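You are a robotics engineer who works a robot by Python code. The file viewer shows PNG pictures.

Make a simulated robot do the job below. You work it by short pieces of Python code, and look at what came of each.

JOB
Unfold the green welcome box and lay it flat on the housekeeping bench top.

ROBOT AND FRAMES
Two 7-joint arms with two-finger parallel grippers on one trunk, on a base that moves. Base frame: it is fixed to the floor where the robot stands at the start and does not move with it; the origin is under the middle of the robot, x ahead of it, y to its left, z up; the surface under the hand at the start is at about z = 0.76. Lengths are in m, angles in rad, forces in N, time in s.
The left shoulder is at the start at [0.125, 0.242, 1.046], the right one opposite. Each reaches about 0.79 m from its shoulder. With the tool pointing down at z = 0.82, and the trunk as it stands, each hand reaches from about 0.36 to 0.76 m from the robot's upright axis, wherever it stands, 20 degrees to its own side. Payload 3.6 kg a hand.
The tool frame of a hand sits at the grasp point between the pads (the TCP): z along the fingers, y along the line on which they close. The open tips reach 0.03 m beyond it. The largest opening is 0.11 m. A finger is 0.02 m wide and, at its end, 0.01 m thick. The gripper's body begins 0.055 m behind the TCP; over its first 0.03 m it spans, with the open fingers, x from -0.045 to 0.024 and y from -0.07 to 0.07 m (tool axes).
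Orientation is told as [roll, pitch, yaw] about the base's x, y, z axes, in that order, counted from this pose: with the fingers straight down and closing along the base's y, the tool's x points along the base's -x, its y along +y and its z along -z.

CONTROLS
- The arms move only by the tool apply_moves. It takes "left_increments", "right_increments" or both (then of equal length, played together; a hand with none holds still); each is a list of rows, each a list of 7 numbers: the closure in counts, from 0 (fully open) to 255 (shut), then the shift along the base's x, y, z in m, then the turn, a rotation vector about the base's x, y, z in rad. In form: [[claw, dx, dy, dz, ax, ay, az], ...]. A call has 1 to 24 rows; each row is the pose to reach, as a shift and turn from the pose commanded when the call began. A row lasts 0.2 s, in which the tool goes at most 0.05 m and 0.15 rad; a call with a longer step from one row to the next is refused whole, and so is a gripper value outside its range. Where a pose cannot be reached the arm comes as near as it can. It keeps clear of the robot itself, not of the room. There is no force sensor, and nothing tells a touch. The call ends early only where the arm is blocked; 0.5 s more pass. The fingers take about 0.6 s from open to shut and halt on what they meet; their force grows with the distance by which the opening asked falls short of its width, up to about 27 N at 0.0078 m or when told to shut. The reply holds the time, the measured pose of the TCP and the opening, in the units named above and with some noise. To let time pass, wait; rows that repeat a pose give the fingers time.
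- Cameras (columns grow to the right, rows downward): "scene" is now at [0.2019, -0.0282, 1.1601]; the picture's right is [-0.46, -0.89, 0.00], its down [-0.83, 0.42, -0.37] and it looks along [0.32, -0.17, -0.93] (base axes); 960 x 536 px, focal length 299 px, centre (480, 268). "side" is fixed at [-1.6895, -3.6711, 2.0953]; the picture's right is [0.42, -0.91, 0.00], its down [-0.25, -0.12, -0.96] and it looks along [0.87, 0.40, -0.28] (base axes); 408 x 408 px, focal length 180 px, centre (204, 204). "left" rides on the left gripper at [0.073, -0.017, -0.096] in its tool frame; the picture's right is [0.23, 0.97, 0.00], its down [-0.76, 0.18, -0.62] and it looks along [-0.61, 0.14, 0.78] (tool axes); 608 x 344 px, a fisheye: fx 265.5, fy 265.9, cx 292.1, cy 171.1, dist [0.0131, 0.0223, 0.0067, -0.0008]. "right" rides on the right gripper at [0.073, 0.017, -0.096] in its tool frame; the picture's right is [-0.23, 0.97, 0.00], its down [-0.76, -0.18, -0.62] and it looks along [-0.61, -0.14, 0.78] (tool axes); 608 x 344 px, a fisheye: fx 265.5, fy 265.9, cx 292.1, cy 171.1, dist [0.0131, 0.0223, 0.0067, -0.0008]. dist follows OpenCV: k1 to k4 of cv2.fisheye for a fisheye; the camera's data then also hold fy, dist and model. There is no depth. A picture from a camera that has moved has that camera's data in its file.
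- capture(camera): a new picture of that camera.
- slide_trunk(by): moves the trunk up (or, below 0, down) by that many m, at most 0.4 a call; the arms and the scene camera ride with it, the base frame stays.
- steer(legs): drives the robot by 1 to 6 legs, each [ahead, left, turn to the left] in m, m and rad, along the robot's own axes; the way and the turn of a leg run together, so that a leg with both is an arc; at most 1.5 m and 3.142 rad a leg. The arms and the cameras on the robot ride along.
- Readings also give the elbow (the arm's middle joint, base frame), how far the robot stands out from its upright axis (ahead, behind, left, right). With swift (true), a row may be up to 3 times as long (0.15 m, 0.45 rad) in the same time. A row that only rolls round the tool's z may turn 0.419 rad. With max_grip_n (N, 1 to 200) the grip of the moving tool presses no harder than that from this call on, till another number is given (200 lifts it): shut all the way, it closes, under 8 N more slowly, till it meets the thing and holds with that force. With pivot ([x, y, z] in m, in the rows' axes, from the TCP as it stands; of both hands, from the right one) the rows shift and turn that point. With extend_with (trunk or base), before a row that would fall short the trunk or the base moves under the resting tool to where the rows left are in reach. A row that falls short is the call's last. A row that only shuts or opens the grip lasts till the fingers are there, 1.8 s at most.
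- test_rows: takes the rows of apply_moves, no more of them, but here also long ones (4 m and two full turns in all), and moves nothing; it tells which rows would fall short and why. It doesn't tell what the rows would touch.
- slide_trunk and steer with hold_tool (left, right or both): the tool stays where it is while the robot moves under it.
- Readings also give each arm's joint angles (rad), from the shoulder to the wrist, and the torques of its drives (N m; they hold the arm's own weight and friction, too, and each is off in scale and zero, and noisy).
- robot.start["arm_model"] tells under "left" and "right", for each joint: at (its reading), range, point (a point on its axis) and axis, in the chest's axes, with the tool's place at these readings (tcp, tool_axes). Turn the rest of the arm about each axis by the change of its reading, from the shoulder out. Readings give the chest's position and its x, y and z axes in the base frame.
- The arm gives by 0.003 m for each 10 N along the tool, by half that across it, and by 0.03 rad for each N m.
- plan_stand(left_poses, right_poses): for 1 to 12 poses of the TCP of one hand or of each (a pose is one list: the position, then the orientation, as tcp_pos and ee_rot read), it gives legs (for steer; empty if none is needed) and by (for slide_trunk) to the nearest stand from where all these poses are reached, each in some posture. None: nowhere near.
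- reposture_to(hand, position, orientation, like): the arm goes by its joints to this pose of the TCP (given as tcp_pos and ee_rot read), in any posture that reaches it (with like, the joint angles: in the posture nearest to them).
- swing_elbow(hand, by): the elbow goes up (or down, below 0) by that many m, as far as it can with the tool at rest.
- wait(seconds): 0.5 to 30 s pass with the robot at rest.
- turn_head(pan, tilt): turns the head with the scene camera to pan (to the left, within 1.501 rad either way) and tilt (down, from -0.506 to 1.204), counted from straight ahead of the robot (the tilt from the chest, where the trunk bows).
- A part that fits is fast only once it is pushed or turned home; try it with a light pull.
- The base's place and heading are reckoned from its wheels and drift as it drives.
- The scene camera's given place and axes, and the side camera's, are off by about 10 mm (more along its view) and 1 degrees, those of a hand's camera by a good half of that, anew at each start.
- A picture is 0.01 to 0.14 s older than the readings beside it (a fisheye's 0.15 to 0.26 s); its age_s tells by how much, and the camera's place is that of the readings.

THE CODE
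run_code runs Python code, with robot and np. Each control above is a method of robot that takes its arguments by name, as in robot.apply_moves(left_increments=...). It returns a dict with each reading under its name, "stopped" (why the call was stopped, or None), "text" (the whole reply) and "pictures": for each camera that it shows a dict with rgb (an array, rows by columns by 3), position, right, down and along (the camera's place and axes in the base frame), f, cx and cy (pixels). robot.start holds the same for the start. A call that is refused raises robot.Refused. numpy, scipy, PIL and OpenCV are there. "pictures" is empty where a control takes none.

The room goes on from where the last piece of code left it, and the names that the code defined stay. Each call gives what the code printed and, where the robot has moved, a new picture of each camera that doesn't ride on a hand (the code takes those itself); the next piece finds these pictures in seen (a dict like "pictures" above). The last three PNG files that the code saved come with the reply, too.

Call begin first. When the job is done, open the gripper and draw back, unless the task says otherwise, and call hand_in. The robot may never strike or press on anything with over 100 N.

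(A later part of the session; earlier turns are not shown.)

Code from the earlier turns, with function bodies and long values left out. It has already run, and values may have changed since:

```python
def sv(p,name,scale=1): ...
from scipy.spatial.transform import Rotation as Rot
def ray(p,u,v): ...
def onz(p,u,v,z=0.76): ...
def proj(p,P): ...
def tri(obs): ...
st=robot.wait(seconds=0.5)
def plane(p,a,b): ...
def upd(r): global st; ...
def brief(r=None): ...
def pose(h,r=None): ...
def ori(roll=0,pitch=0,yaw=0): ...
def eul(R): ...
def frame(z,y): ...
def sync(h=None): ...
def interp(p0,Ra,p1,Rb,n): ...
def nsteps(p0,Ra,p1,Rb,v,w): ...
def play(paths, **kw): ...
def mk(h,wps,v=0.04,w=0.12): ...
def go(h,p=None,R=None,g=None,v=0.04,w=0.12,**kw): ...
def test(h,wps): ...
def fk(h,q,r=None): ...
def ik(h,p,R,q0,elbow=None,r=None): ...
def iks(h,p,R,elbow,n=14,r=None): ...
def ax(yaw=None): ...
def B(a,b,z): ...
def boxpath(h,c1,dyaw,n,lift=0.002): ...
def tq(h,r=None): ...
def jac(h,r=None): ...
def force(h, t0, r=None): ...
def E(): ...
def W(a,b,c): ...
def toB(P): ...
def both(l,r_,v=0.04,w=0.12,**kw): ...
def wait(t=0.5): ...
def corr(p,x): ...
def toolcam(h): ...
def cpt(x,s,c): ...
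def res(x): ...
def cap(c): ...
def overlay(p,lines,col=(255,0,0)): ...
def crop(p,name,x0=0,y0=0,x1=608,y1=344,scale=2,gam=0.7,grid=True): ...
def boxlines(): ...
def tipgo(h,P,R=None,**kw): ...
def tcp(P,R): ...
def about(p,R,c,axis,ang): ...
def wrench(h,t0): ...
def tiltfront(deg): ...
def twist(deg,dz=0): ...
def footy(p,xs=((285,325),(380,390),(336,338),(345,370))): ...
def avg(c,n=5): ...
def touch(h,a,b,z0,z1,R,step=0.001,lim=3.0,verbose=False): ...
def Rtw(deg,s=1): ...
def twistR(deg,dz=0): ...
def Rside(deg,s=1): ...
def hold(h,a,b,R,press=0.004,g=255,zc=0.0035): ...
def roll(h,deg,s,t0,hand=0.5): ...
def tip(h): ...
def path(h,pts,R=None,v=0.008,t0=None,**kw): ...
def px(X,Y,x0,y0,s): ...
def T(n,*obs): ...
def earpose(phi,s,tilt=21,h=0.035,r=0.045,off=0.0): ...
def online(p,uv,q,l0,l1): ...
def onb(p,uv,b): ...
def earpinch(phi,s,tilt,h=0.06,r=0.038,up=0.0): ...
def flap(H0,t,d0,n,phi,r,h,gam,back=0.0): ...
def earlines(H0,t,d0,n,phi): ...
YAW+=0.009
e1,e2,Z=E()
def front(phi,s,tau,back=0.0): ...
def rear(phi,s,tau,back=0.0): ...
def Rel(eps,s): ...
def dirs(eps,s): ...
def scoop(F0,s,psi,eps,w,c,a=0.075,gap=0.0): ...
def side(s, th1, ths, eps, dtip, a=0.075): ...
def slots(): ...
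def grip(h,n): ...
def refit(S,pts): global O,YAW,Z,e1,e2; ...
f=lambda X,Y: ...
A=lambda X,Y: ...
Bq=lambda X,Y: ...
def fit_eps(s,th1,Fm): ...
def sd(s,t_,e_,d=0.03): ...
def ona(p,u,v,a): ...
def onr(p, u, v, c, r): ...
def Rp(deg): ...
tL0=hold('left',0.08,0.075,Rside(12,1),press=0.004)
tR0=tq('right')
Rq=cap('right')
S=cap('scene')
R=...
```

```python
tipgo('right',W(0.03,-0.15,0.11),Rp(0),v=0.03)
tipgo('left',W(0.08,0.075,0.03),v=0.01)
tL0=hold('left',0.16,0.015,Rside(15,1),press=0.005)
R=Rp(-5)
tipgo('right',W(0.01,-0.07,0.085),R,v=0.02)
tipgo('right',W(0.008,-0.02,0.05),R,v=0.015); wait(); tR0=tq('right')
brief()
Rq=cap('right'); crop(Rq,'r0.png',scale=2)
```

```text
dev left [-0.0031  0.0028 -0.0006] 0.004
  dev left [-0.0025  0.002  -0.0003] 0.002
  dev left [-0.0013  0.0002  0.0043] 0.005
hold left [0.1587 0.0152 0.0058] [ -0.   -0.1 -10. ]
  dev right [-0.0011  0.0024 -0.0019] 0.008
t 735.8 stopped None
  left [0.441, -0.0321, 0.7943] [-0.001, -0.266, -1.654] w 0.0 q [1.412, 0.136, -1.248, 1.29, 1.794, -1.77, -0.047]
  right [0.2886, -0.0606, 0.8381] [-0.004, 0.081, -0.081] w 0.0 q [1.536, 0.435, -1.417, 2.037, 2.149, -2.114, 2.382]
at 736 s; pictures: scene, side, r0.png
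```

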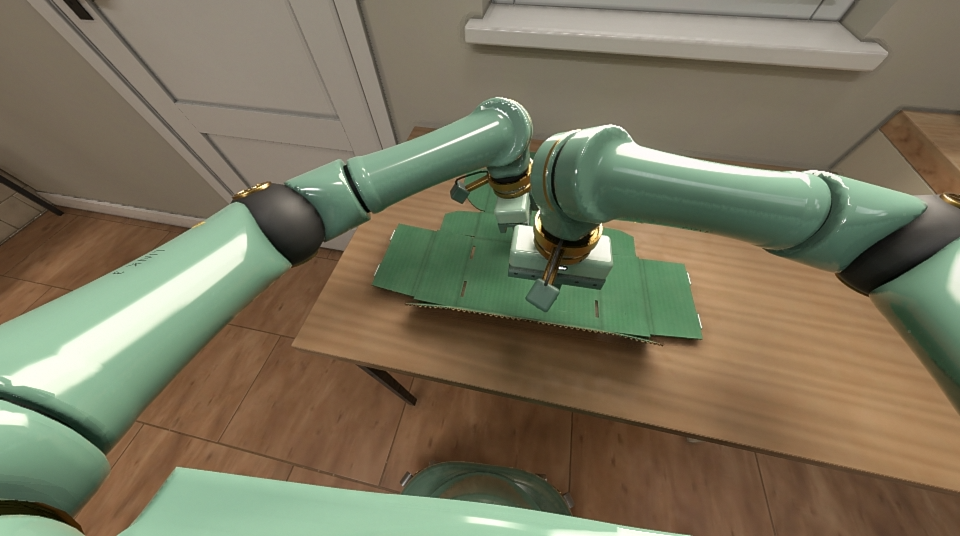

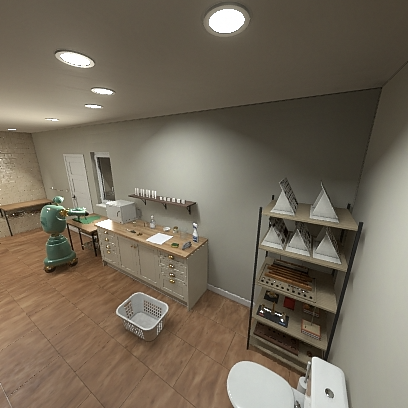

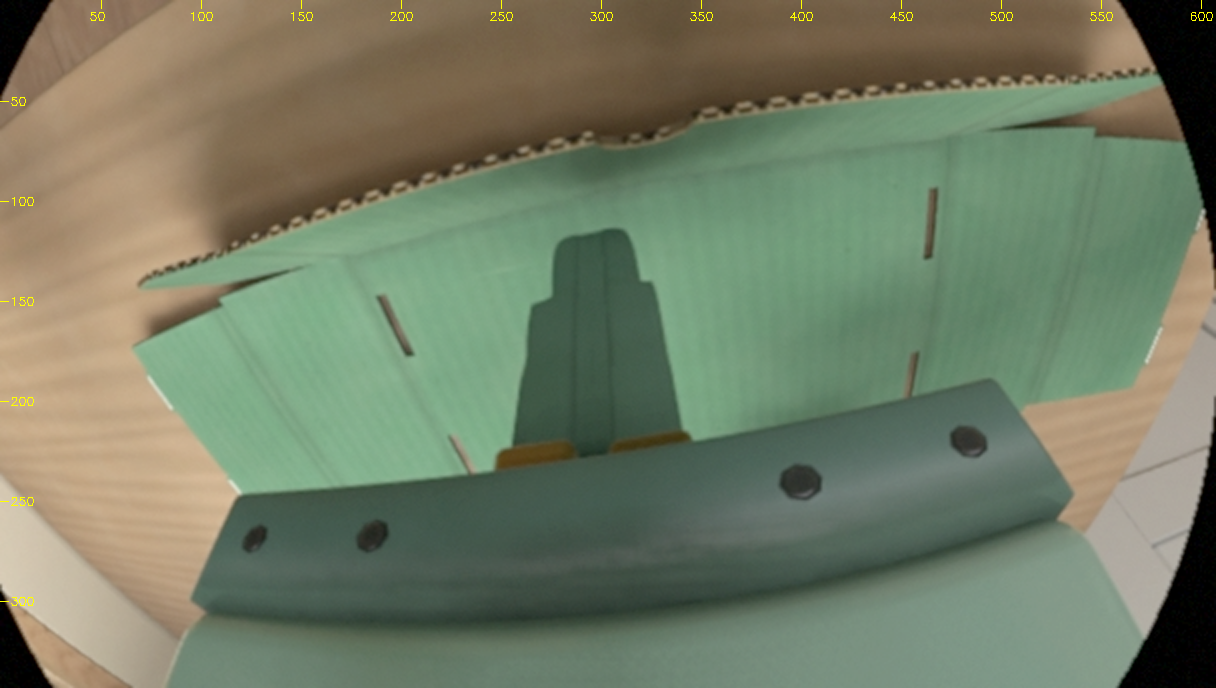

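```python
b=-0.032
path('right',[(0.003,b,0.047),(-0.014,b,0.044),(-0.027,b,0.036)],R,v=0.005,t0=tR0)
path('right',[(-0.036,b,0.025),(-0.042,b,0.012)],R,v=0.005,t0=tR0); wait()
Rq=cap('right'); crop(Rq,'r0.png',scale=2)
path('right',[(-0.046,b,0.0)],R,v=0.003,t0=tR0); wait(2.0)
print(force('right',tR0),force('left',tL0))
Rq=cap('right'); crop(Rq,'r1.png',scale=2)
```

```text
right [-0.0257 -0.0314  0.0358] [-2.9  0.8 -2.5]
right [-0.0423 -0.033   0.013 ] [-2.1  0.  -3.1]
  dev right [ 0.0004 -0.0001  0.0038] 0.015
right [-0.0451 -0.0321  0.0042] [ -6.    0.6 -15.1]
[ -5.3   1.  -14.3] [ 0.3  0.8 -9. ]
at 744 s; pictures: scene, side, r0.png, r1.png
```

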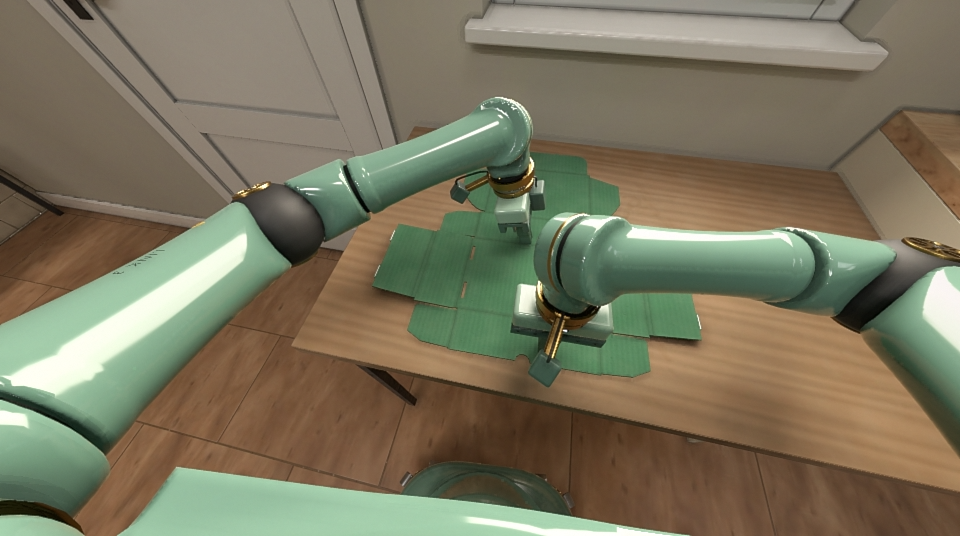

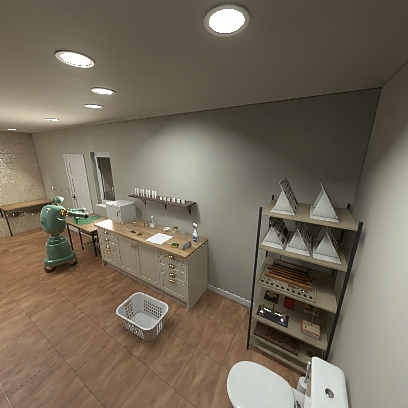

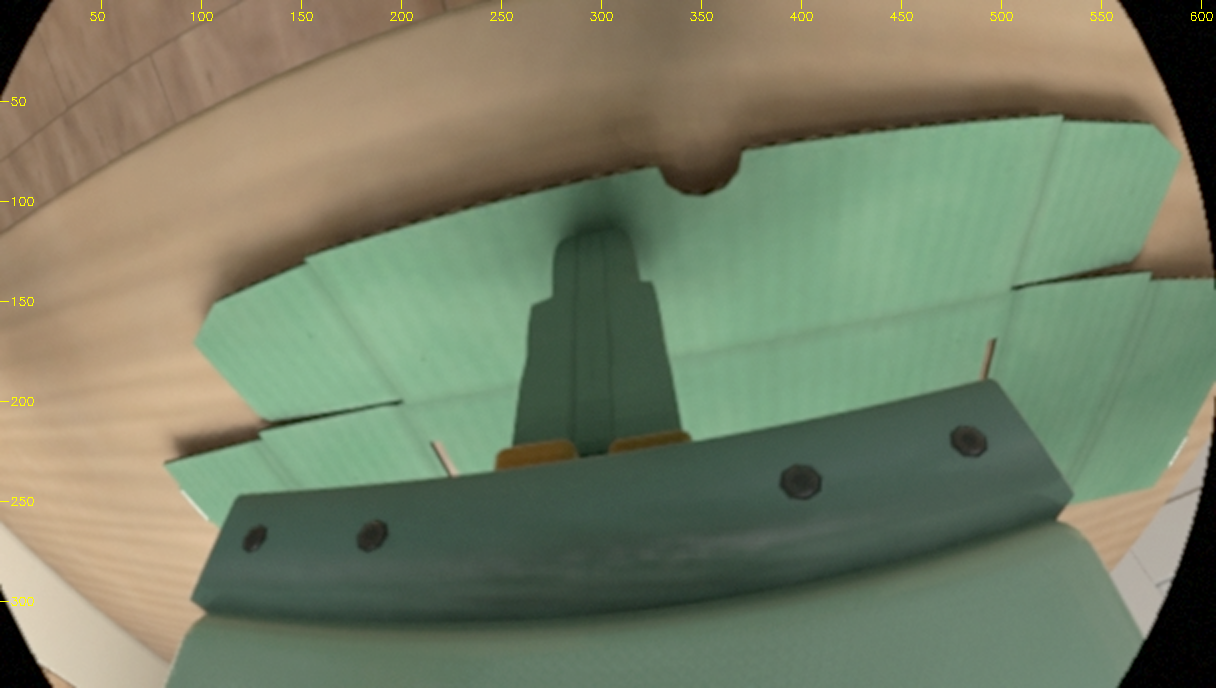

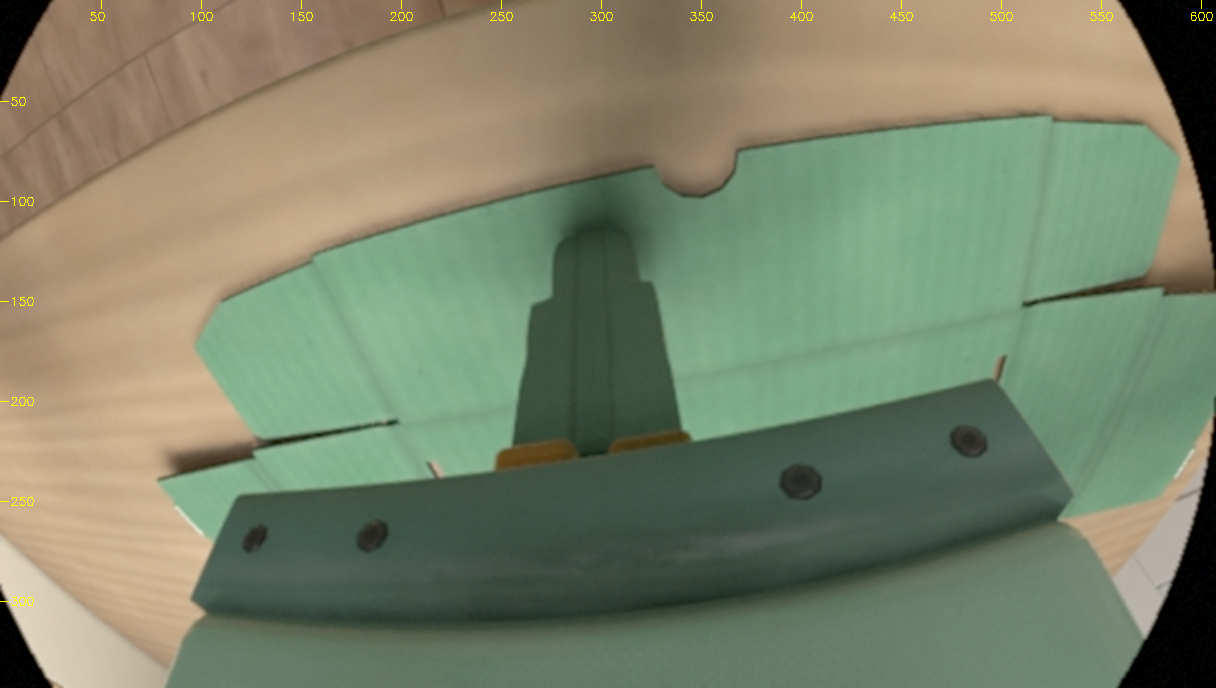

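```python
wait(3.0)
path('right',[(-0.046,b,0.045)],R,v=0.008)
tipgo('right',W(-0.02,-0.22,0.09),Rtw(20,-1),v=0.03); wait()
S=cap('scene'); crop(S,'s0.png',380,280,680,400,4,0.9)
Rq=cap('right'); crop(Rq,'r0.png',scale=2)
```

```text
right [-0.0477 -0.033   0.0451]
at 751 s; pictures: scene, side, s0.png, r0.png
```

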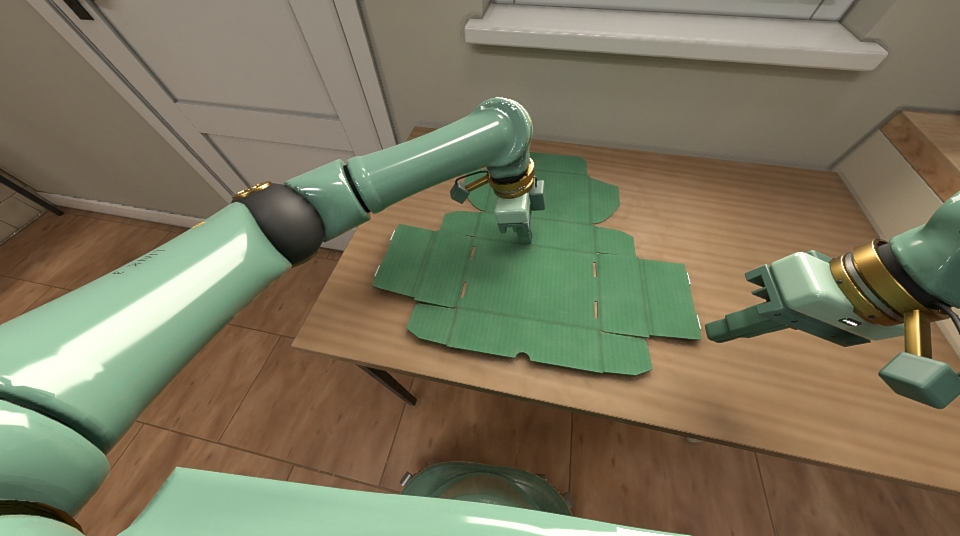

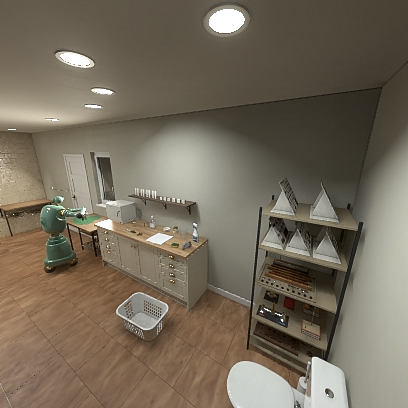

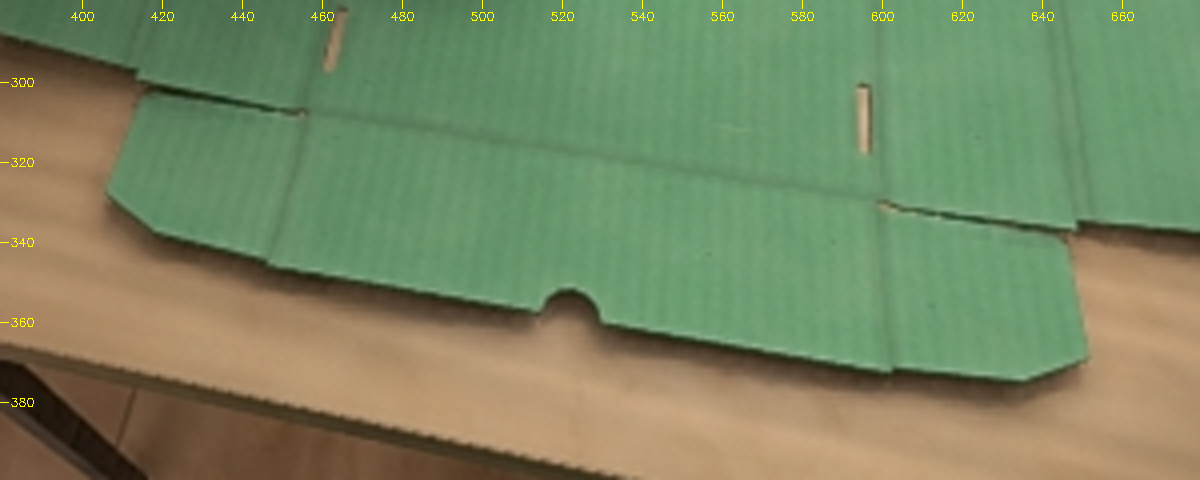

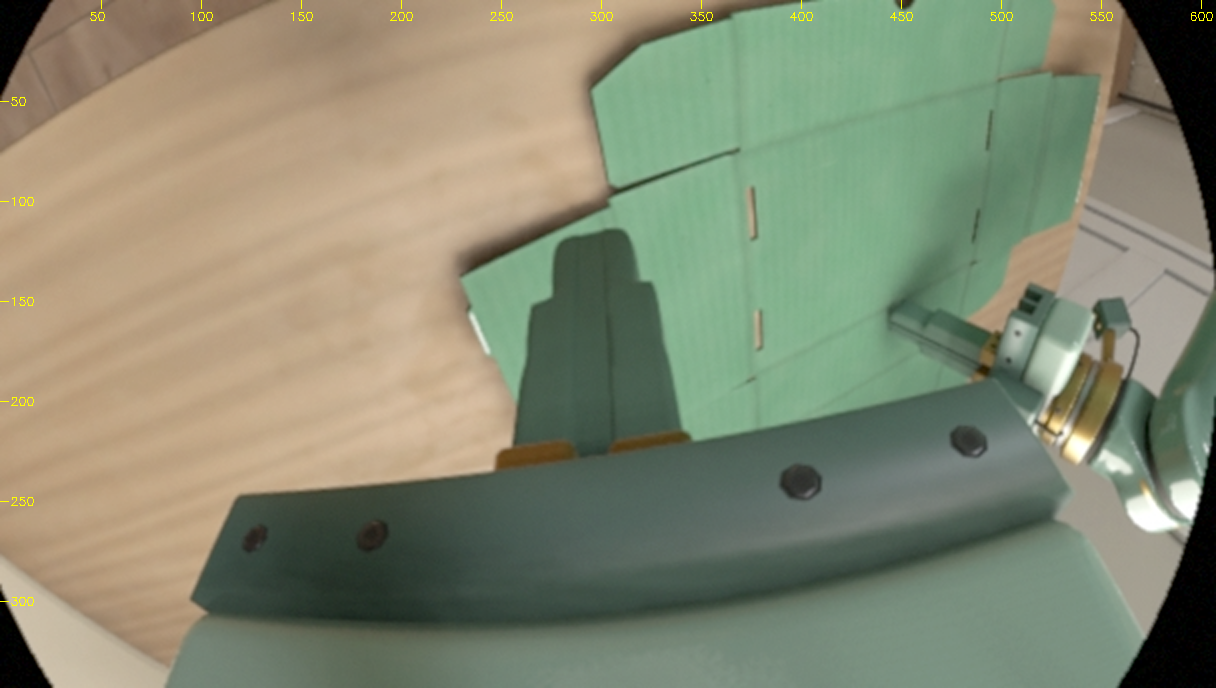

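```python
T('front R corner',(S,*px(891,372,380,280,4)),(Rq,*px(731,15,0,0,2)))
T('ear R corner',(S,*px(1087,357,380,280,4)),(Rq,*px(591,90,0,0,2)))
T('ear R corner2',(S,*px(1026,380,380,280,4)),(Rq,*px(641,45,0,0,2)))
tipgo('left',W(0.16,0.015,0.04),v=0.01)
tipgo('left',W(0.09,0.175,0.06),Rtw(0),v=0.03,w=0.15)
tipgo('right',W(0.05,-0.08,0.07),Rside(12,-1),v=0.03,w=0.15)
tR0=hold('right',0.075,0.0,Rside(12,-1),press=0.004)
R=Rtw(0)
tipgo('left',W(0.075,0.172,0.022),R,v=0.01); wait(); tL0=tq('left')
path('left',[(0.075,0.172,-0.001)],R,v=0.004,t0=tL0)
wait(10); print(force('left',tL0))
path('left',[(0.075,0.172,0.04),(0.075,0.24,0.04),(0.075,0.24,0.025)],R,v=0.012); wait(); tL0=tq('left')
path('left',[(0.075,0.24,0.0)],R,v=0.004,t0=tL0)
wait(10); print(force('left',tL0))
path('left',[(0.075,0.24,0.05)],R,v=0.012)
tipgo('left',W(0.03,0.27,0.10),Rtw(20,1),v=0.03); wait()
S=cap('scene'); crop(S,'s0.png',350,200,510,340,6,0.9)
Lq=cap('left'); crop(Lq,'l0.png',scale=2)
```

```text
front R corner [-0.0653 -0.1141  0.008 ] [0.0009, 0.0009]
ear R corner [-0.0474 -0.1837  0.0066] [0.0008, 0.0008]
ear R corner2 [-0.0607 -0.1599  0.0101] [0.0007, 0.0007]
  dev right [-0.0004 -0.0006  0.0031] 0.009
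hold right [ 0.0746 -0.0007  0.005 ] [-0.6  1.6 -9.3]
  dev left [-0.0018  0.0014  0.0033] 0.005
left [0.0731 0.1731 0.0027] [  0.9   1.6 -10.7]
[  1.5  -1.5 -10.5]
left [0.0729 0.2414 0.0262] 
  dev left [-0.0009  0.0015  0.003 ] 0.003
left [0.0741 0.2415 0.0034] [  1.4  -1.4 -10. ]
[ 0.7 -1.  -8. ]
  dev left [-0.0027  0.0014 -0.0001] 0.004
left [0.0722 0.2413 0.0503] 
  dev left [-0.0035  0.0009  0.    ] 0.004
at 793 s; pictures: scene, side, s0.png, l0.png
```

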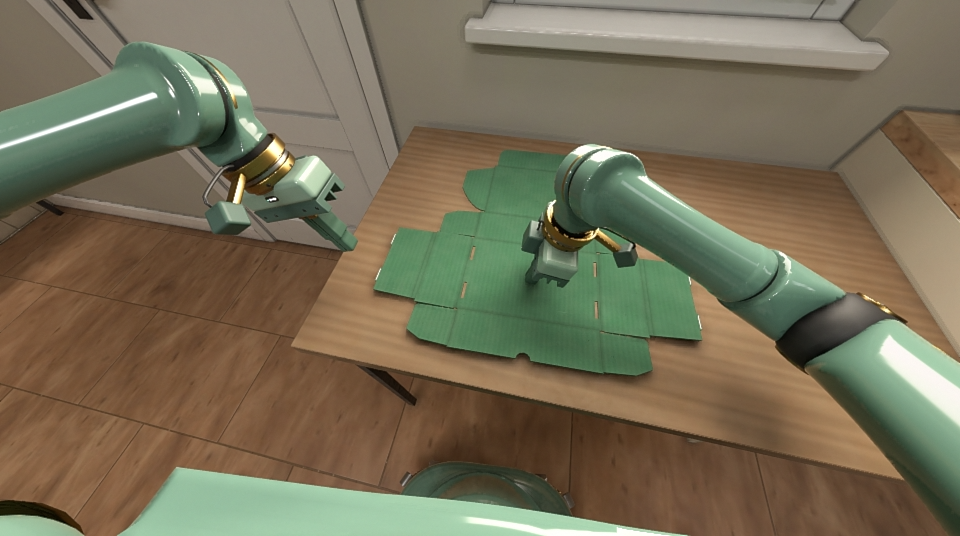

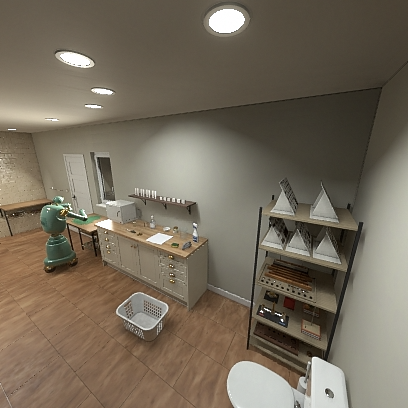

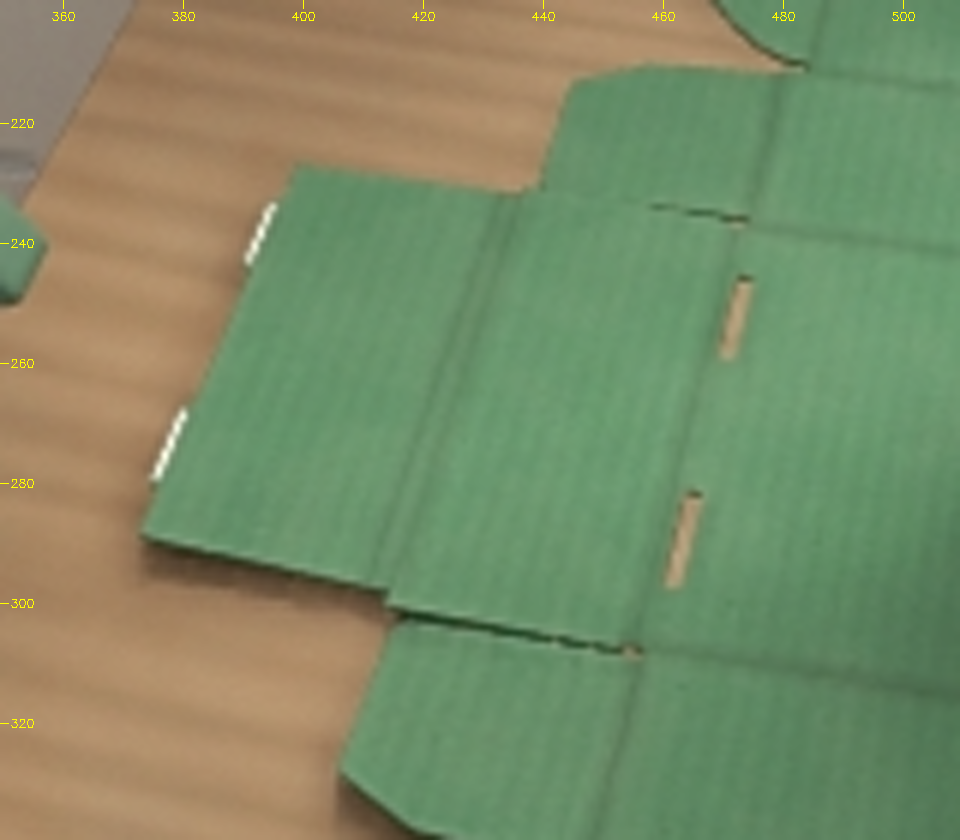

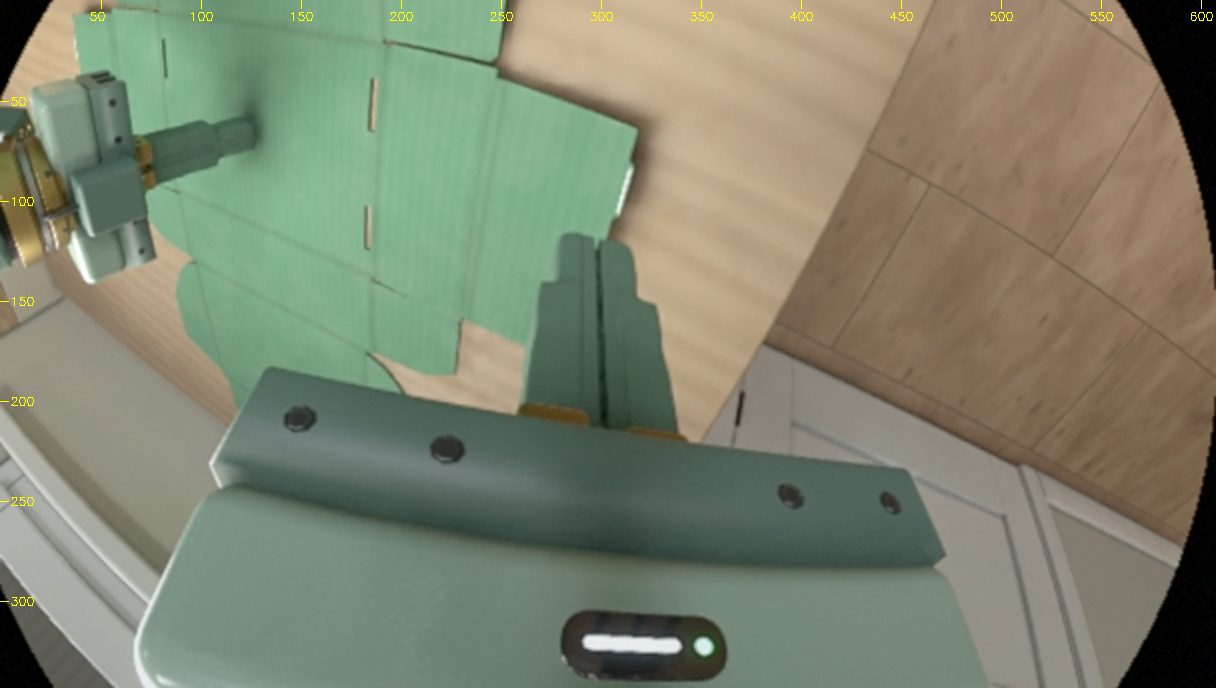

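```python
T('L tip',(S,*px(141,536,350,200,6)),(Lq,*px(637,129,0,0,2)))
T('L strip',(S,*px(386,604,350,200,6)),(Lq,*px(497,76,0,0,2)))
tipgo('right',W(0.075,0.0,0.04),v=0.01)
R=Rtw(0)
tipgo('right',W(0.075,-0.24,0.05),R,v=0.03,w=0.15); tipgo('right',W(0.075,-0.24,0.022),R,v=0.01); wait(); tR0=tq('right')
path('right',[(0.075,-0.24,0.0)],R,v=0.004,t0=tR0); wait(10)
path('right',[(0.075,-0.24,0.06)],R,v=0.012)
RL=Rot.from_rotvec(-e2*np.radians(25))*Rtw(20,1); RR=Rot.from_rotvec(-e2*np.radians(25))*Rtw(20,-1)
test('left',[(tcp(W(0.33,0.24,0.09),RL),RL)]); test('right',[(tcp(W(0.33,-0.24,0.09),RR),RR)])
```

```text
L tip [0.0061 0.257  0.0118] [0.001, 0.001]
L strip [0.0014 0.1855 0.0056] [0.002, 0.002]
  dev right [-0.0028 -0.001  -0.0005] 0.002
  dev right [-0.0008  0.0014  0.0026] 0.005
right [ 0.0742 -0.2386  0.003 ] [-0.4 -0.  -7.1]
right [ 0.0743 -0.2401  0.0599] 
every row is in reach
every row is in reach
at 812 s; pictures: scene, side
```

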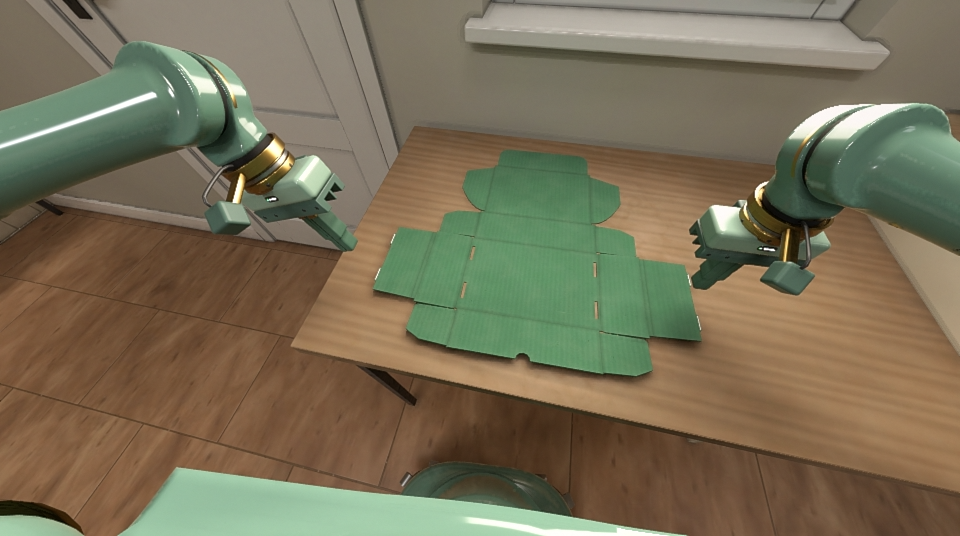

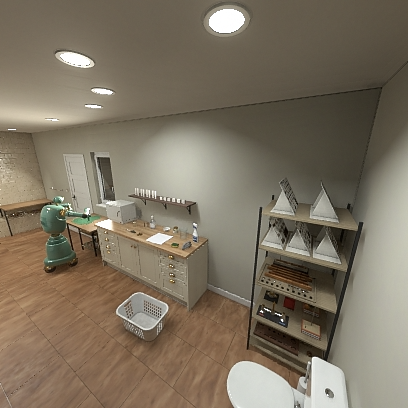

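```python
RL=Rot.from_rotvec(-e2*np.radians(12))*Rside(15,1); RR=Rot.from_rotvec(-e2*np.radians(12))*Rside(15,-1)
tl=test('left',[(tcp(W(0.27,0.23,0.08),RL),RL)]); tr=test('right',[(tcp(W(0.27,-0.23,0.08),RR),RR)])
if 'short' not in tl+tr:
    both([(tcp(W(0.27,0.23,0.08),RL),RL,0)],[(tcp(W(0.27,-0.23,0.08),RR),RR,0)],v=0.03,w=0.15,max_grip_n=200); wait(1.0)
    Lq=cap('left'); crop(Lq,'l0.png',scale=2); Rq=cap('right'); crop(Rq,'r0.png',scale=2)
    S=cap('scene'); crop(S,'s0.png',430,135,650,265,5,0.9)
brief()
```

```text
every row is in reach
every row is in reach
t 815.7 stopped None
  left [0.5621, 0.1722, 0.867] [0.217, -0.254, -1.708] w 0.1098 q [1.529, 0.463, -1.075, 1.14, 1.845, -1.758, -0.56]
  right [0.5235, -0.2999, 0.8661] [-0.217, -0.257, 1.541] w 0.1099 q [1.302, 0.71, -0.75, 1.368, 1.833, -1.939, -0.456]
at 816 s; pictures: scene, side, l0.png, r0.png, s0.png
```

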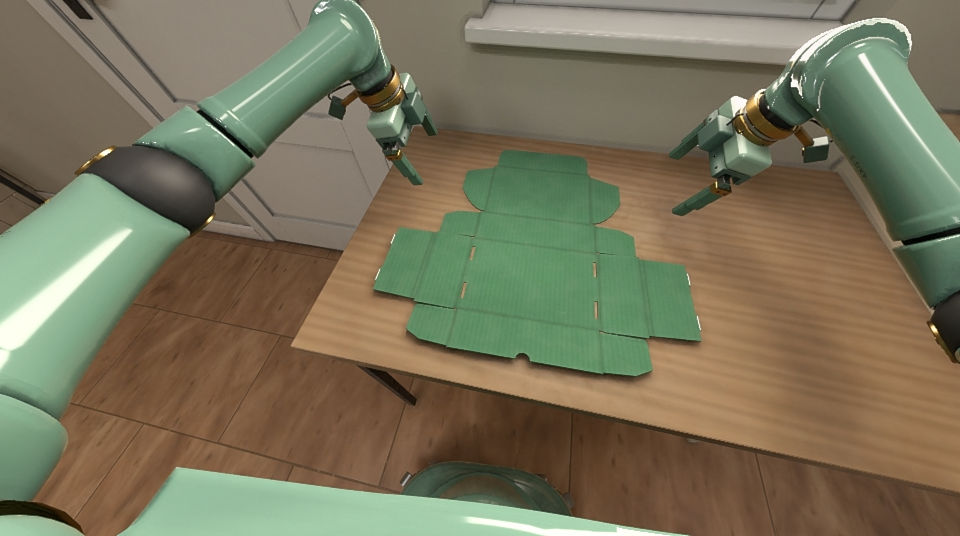

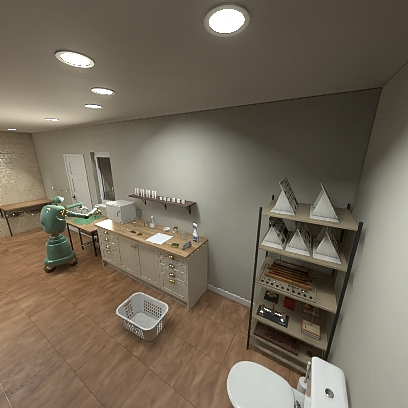

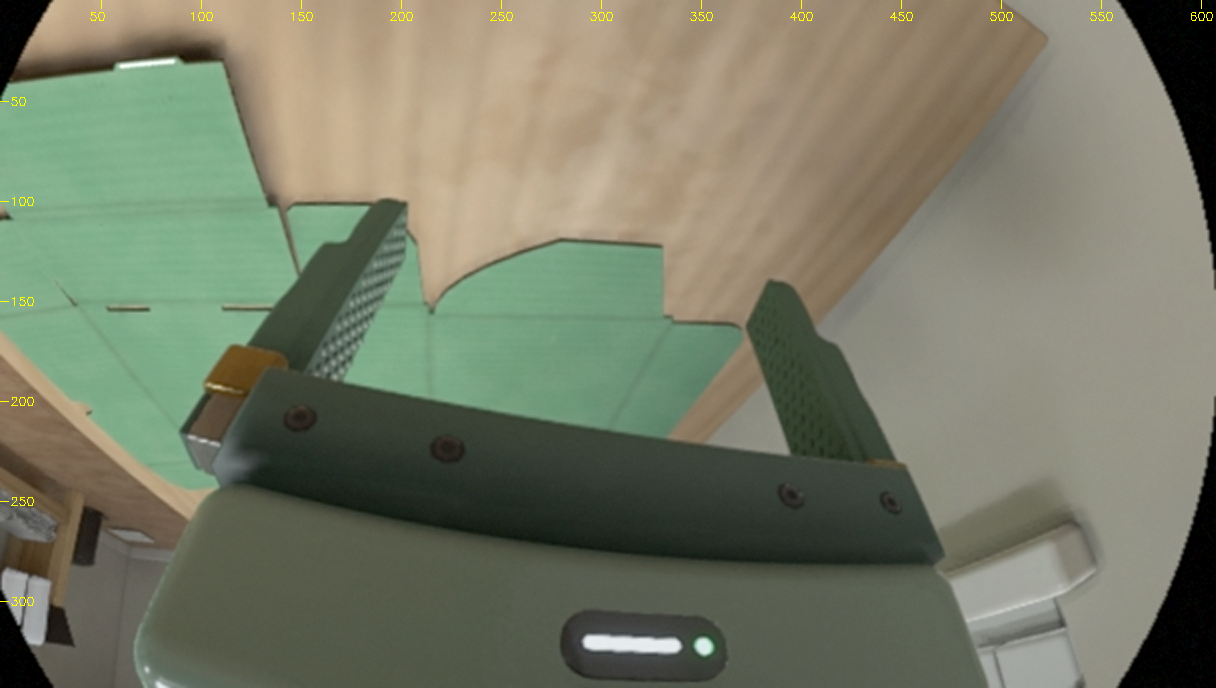

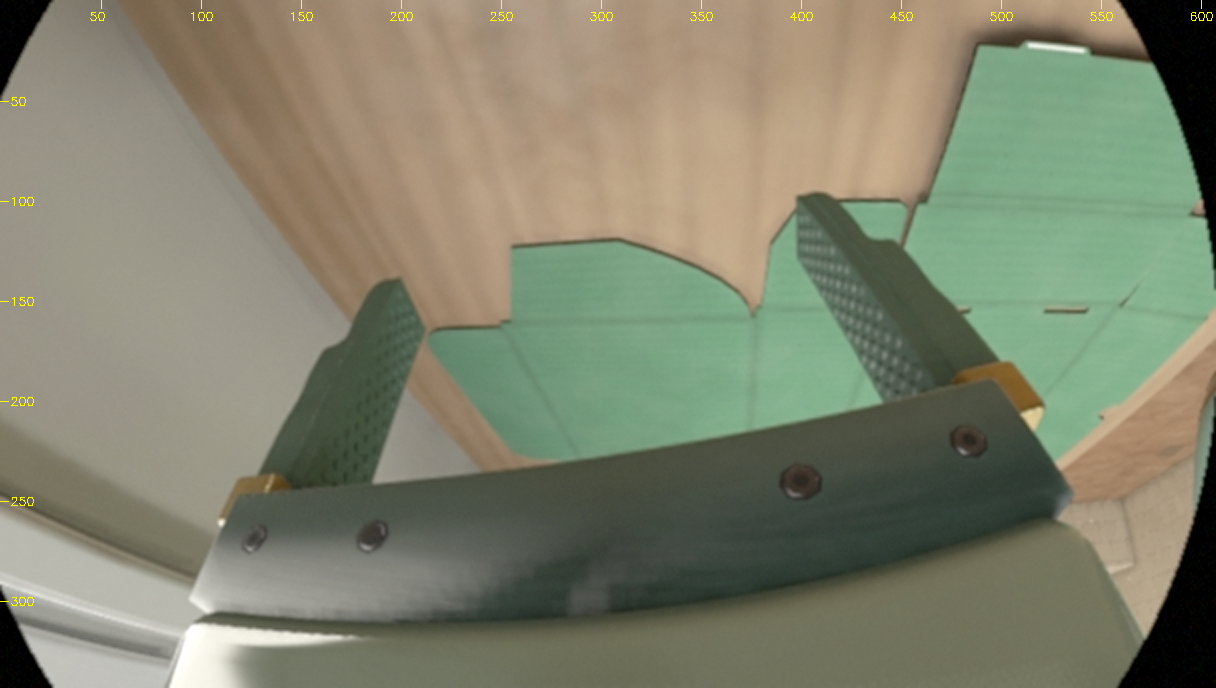

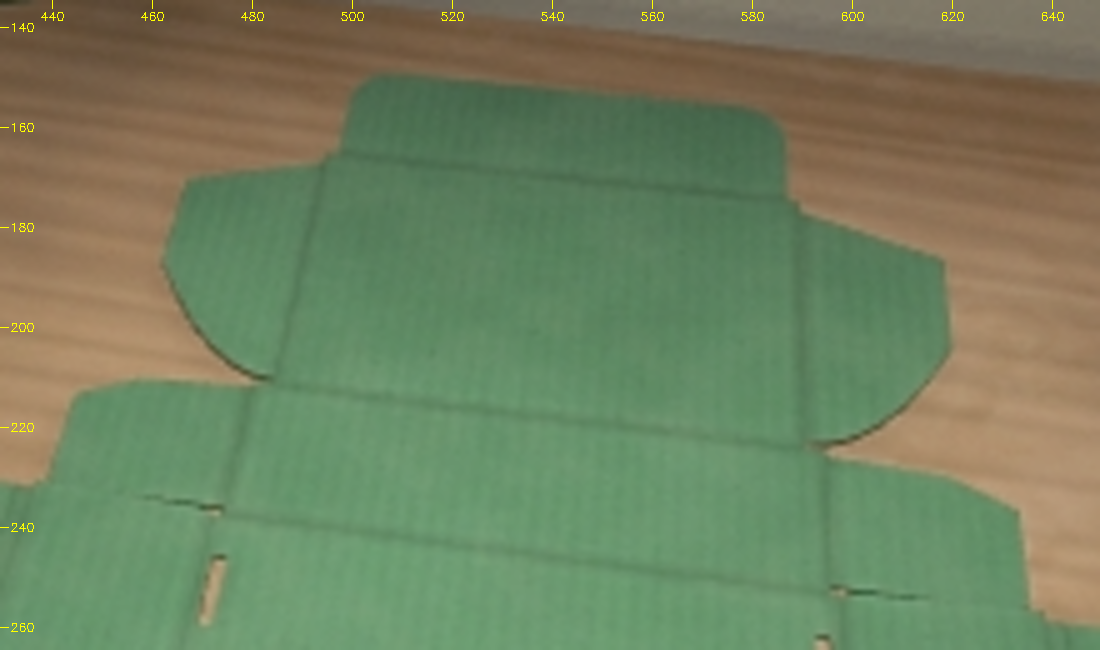

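```python
T('L dust',(S,*px(186,179,430,135,5)),(Lq,*px(663,247,0,0,2)))
T('R dust',(S,*px(944,259,430,135,5)),(Rq,*px(511,248,0,0,2)))
T('L lid corner',(S,*px(327,154,430,135,5)),(Lq,*px(672,318,0,0,2)))
T('R lid corner',(S,*px(799,202,430,135,5)),(Rq,*px(501,323,0,0,2)))
S0=cap('scene')
both([(W(0.08,0.33,0.22),Rside(20,1),0)],[(W(0.10,-0.28,0.22),Rside(15,-1),0)],v=0.03,w=0.12)
wait(30)
S1=cap('scene'); crop(S1,'s0.png',350,130,730,390,3,0.9)
brief(); print(st['left_elbow'],st['right_elbow'])
Lq=cap('left'); crop(Lq,'l0.png',scale=2); Rq=cap('right'); crop(Rq,'r0.png',scale=2)
```

```text
L dust [0.3351 0.1657 0.0007] [0.0002, 0.0002]
R dust [ 0.3347 -0.1637  0.0037] [0.0002, 0.0002]
L lid corner [0.3627 0.1058 0.0002] [0.0005, 0.0005]
R lid corner [ 0.3621 -0.1041  0.0029] [0.0001, 0.0001]
t 847.8 stopped None
  left [0.3862, 0.28, 0.98] [0.007, -0.352, -1.653] w 0.1098 q [1.674, 1.066, -1.1, 1.798, 2.557, -2.082, -0.166]
  right [0.3575, -0.329, 0.9786] [-0.002, -0.26, 1.487] w 0.1099 q [1.52, 1.183, -0.899, 1.906, 2.573, -2.232, 0.051]
[0.1687, 0.5006, 1.0625] [0.1276, -0.5234, 1.0492]
at 848 s; pictures: scene, side, s0.png, l0.png, r0.png
```

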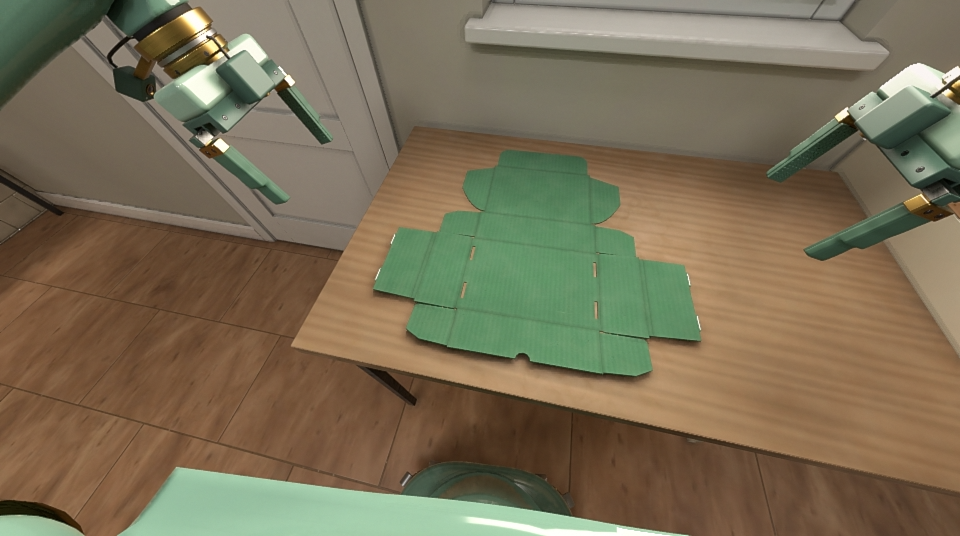

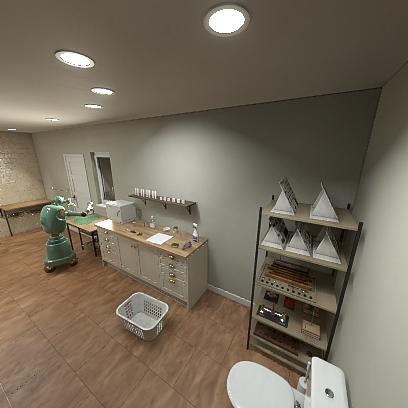

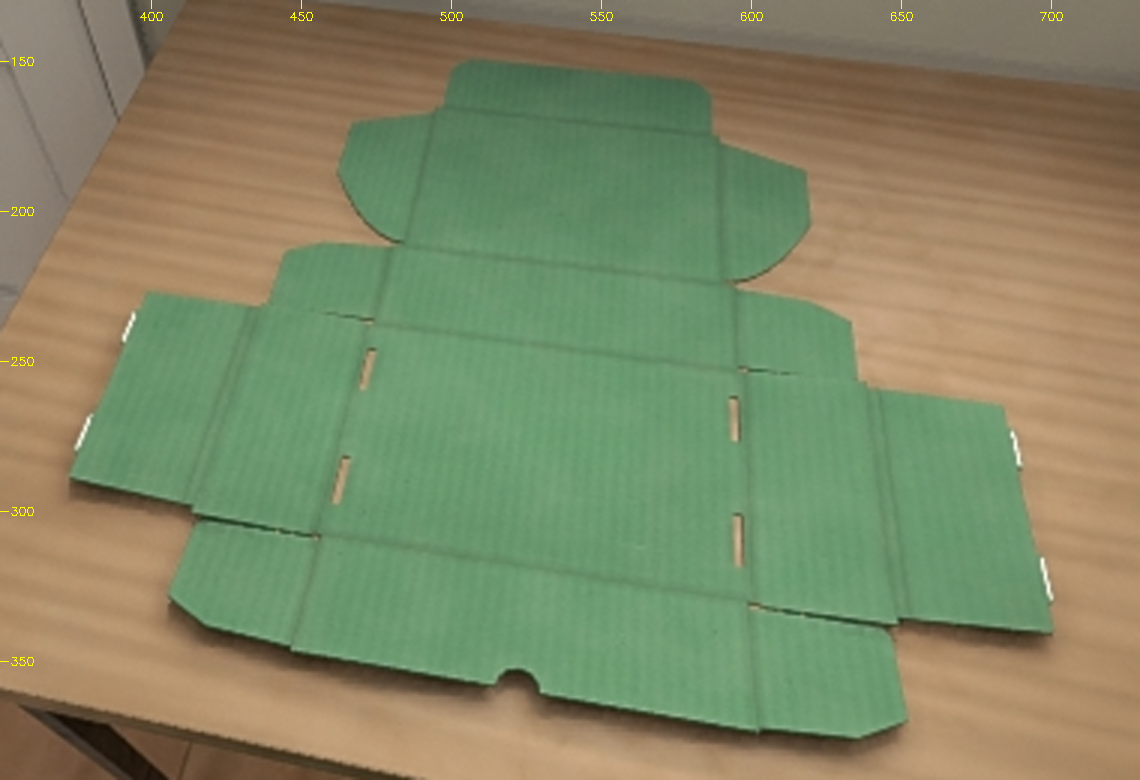

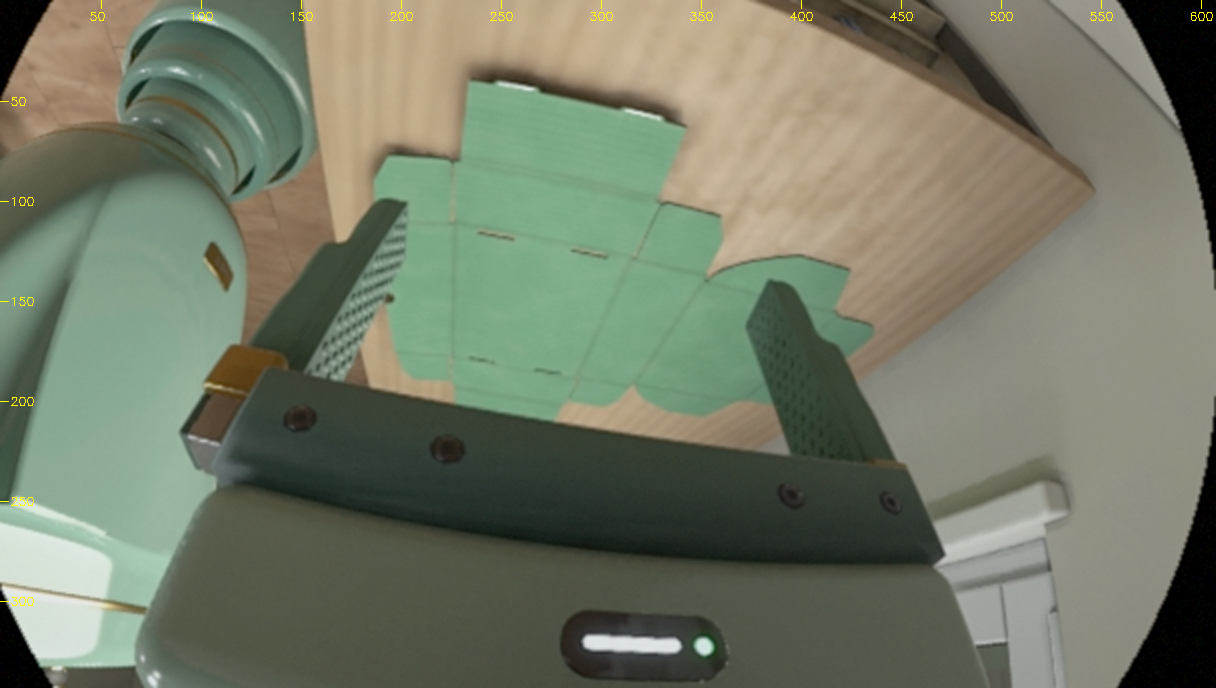

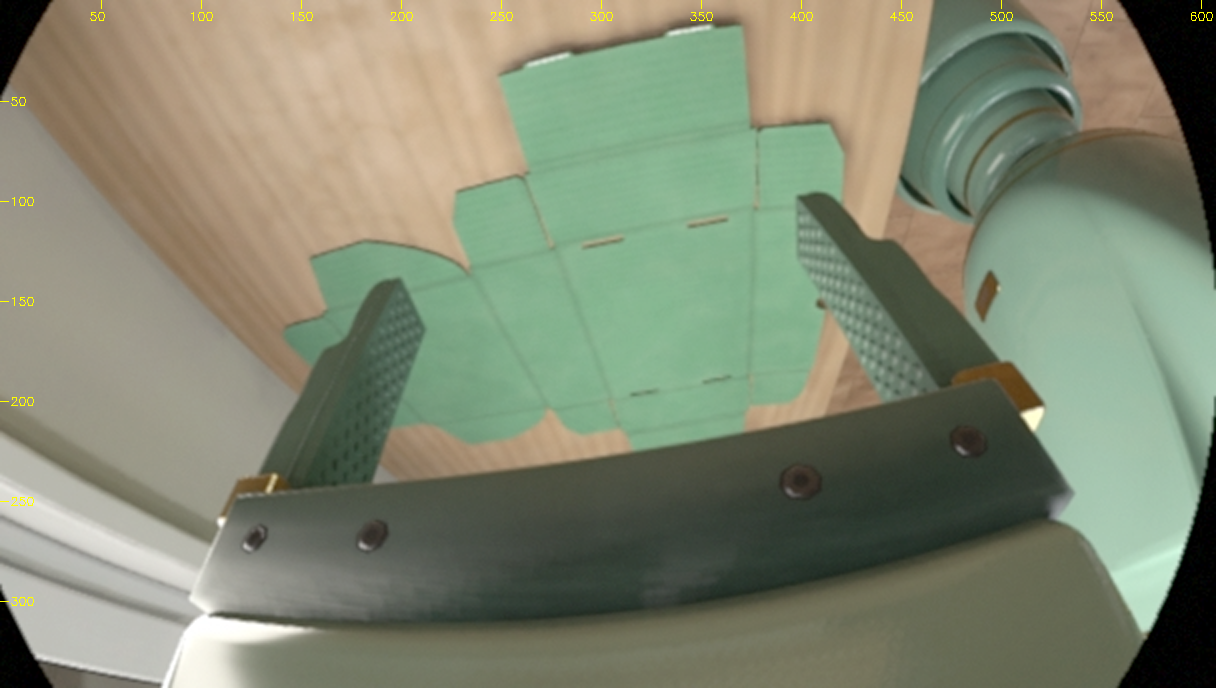

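```python
T('L tip front',(S1,*px(70,478,350,130,3)),(Lq,*px(469,83,0,0,2)))
T('L tip rear',(S1,*px(147,291,350,130,3)),(Lq,*px(686,128,0,0,2)))
T('R tip front',(S1,*px(1053,632,350,130,3)),(Rq,*px(742,27,0,0,2)))
T('R tip rear',(S1,*px(1003,407,350,130,3)),(Rq,*px(499,76,0,0,2)))
T('L front ear',(S1,*px(169,597,350,130,3)),(Lq,*px(388,157,0,0,2)))
T('R front ear',(S1,*px(906,720,350,130,3)),(Rq,*px(831,124,0,0,2)))
```

```text
L tip front [0.0048 0.2573 0.012 ] [0.0003, 0.0003]
L tip rear [0.1411 0.2585 0.0124] [0.0008, 0.0008]
R tip front [ 0.0067 -0.2573  0.0118] [0.0004, 0.0004]
R tip rear [ 0.1421 -0.2577  0.0118] [0.0003, 0.0003]
L front ear [-0.0515  0.1828  0.0084] [0.0006, 0.0006]
R front ear [-0.0502 -0.1826  0.0092] [0.0007, 0.0007]
at 848 s; pictures: none, as the robot has not moved
```

Request:
hand_in()

```text
Handed in.
```

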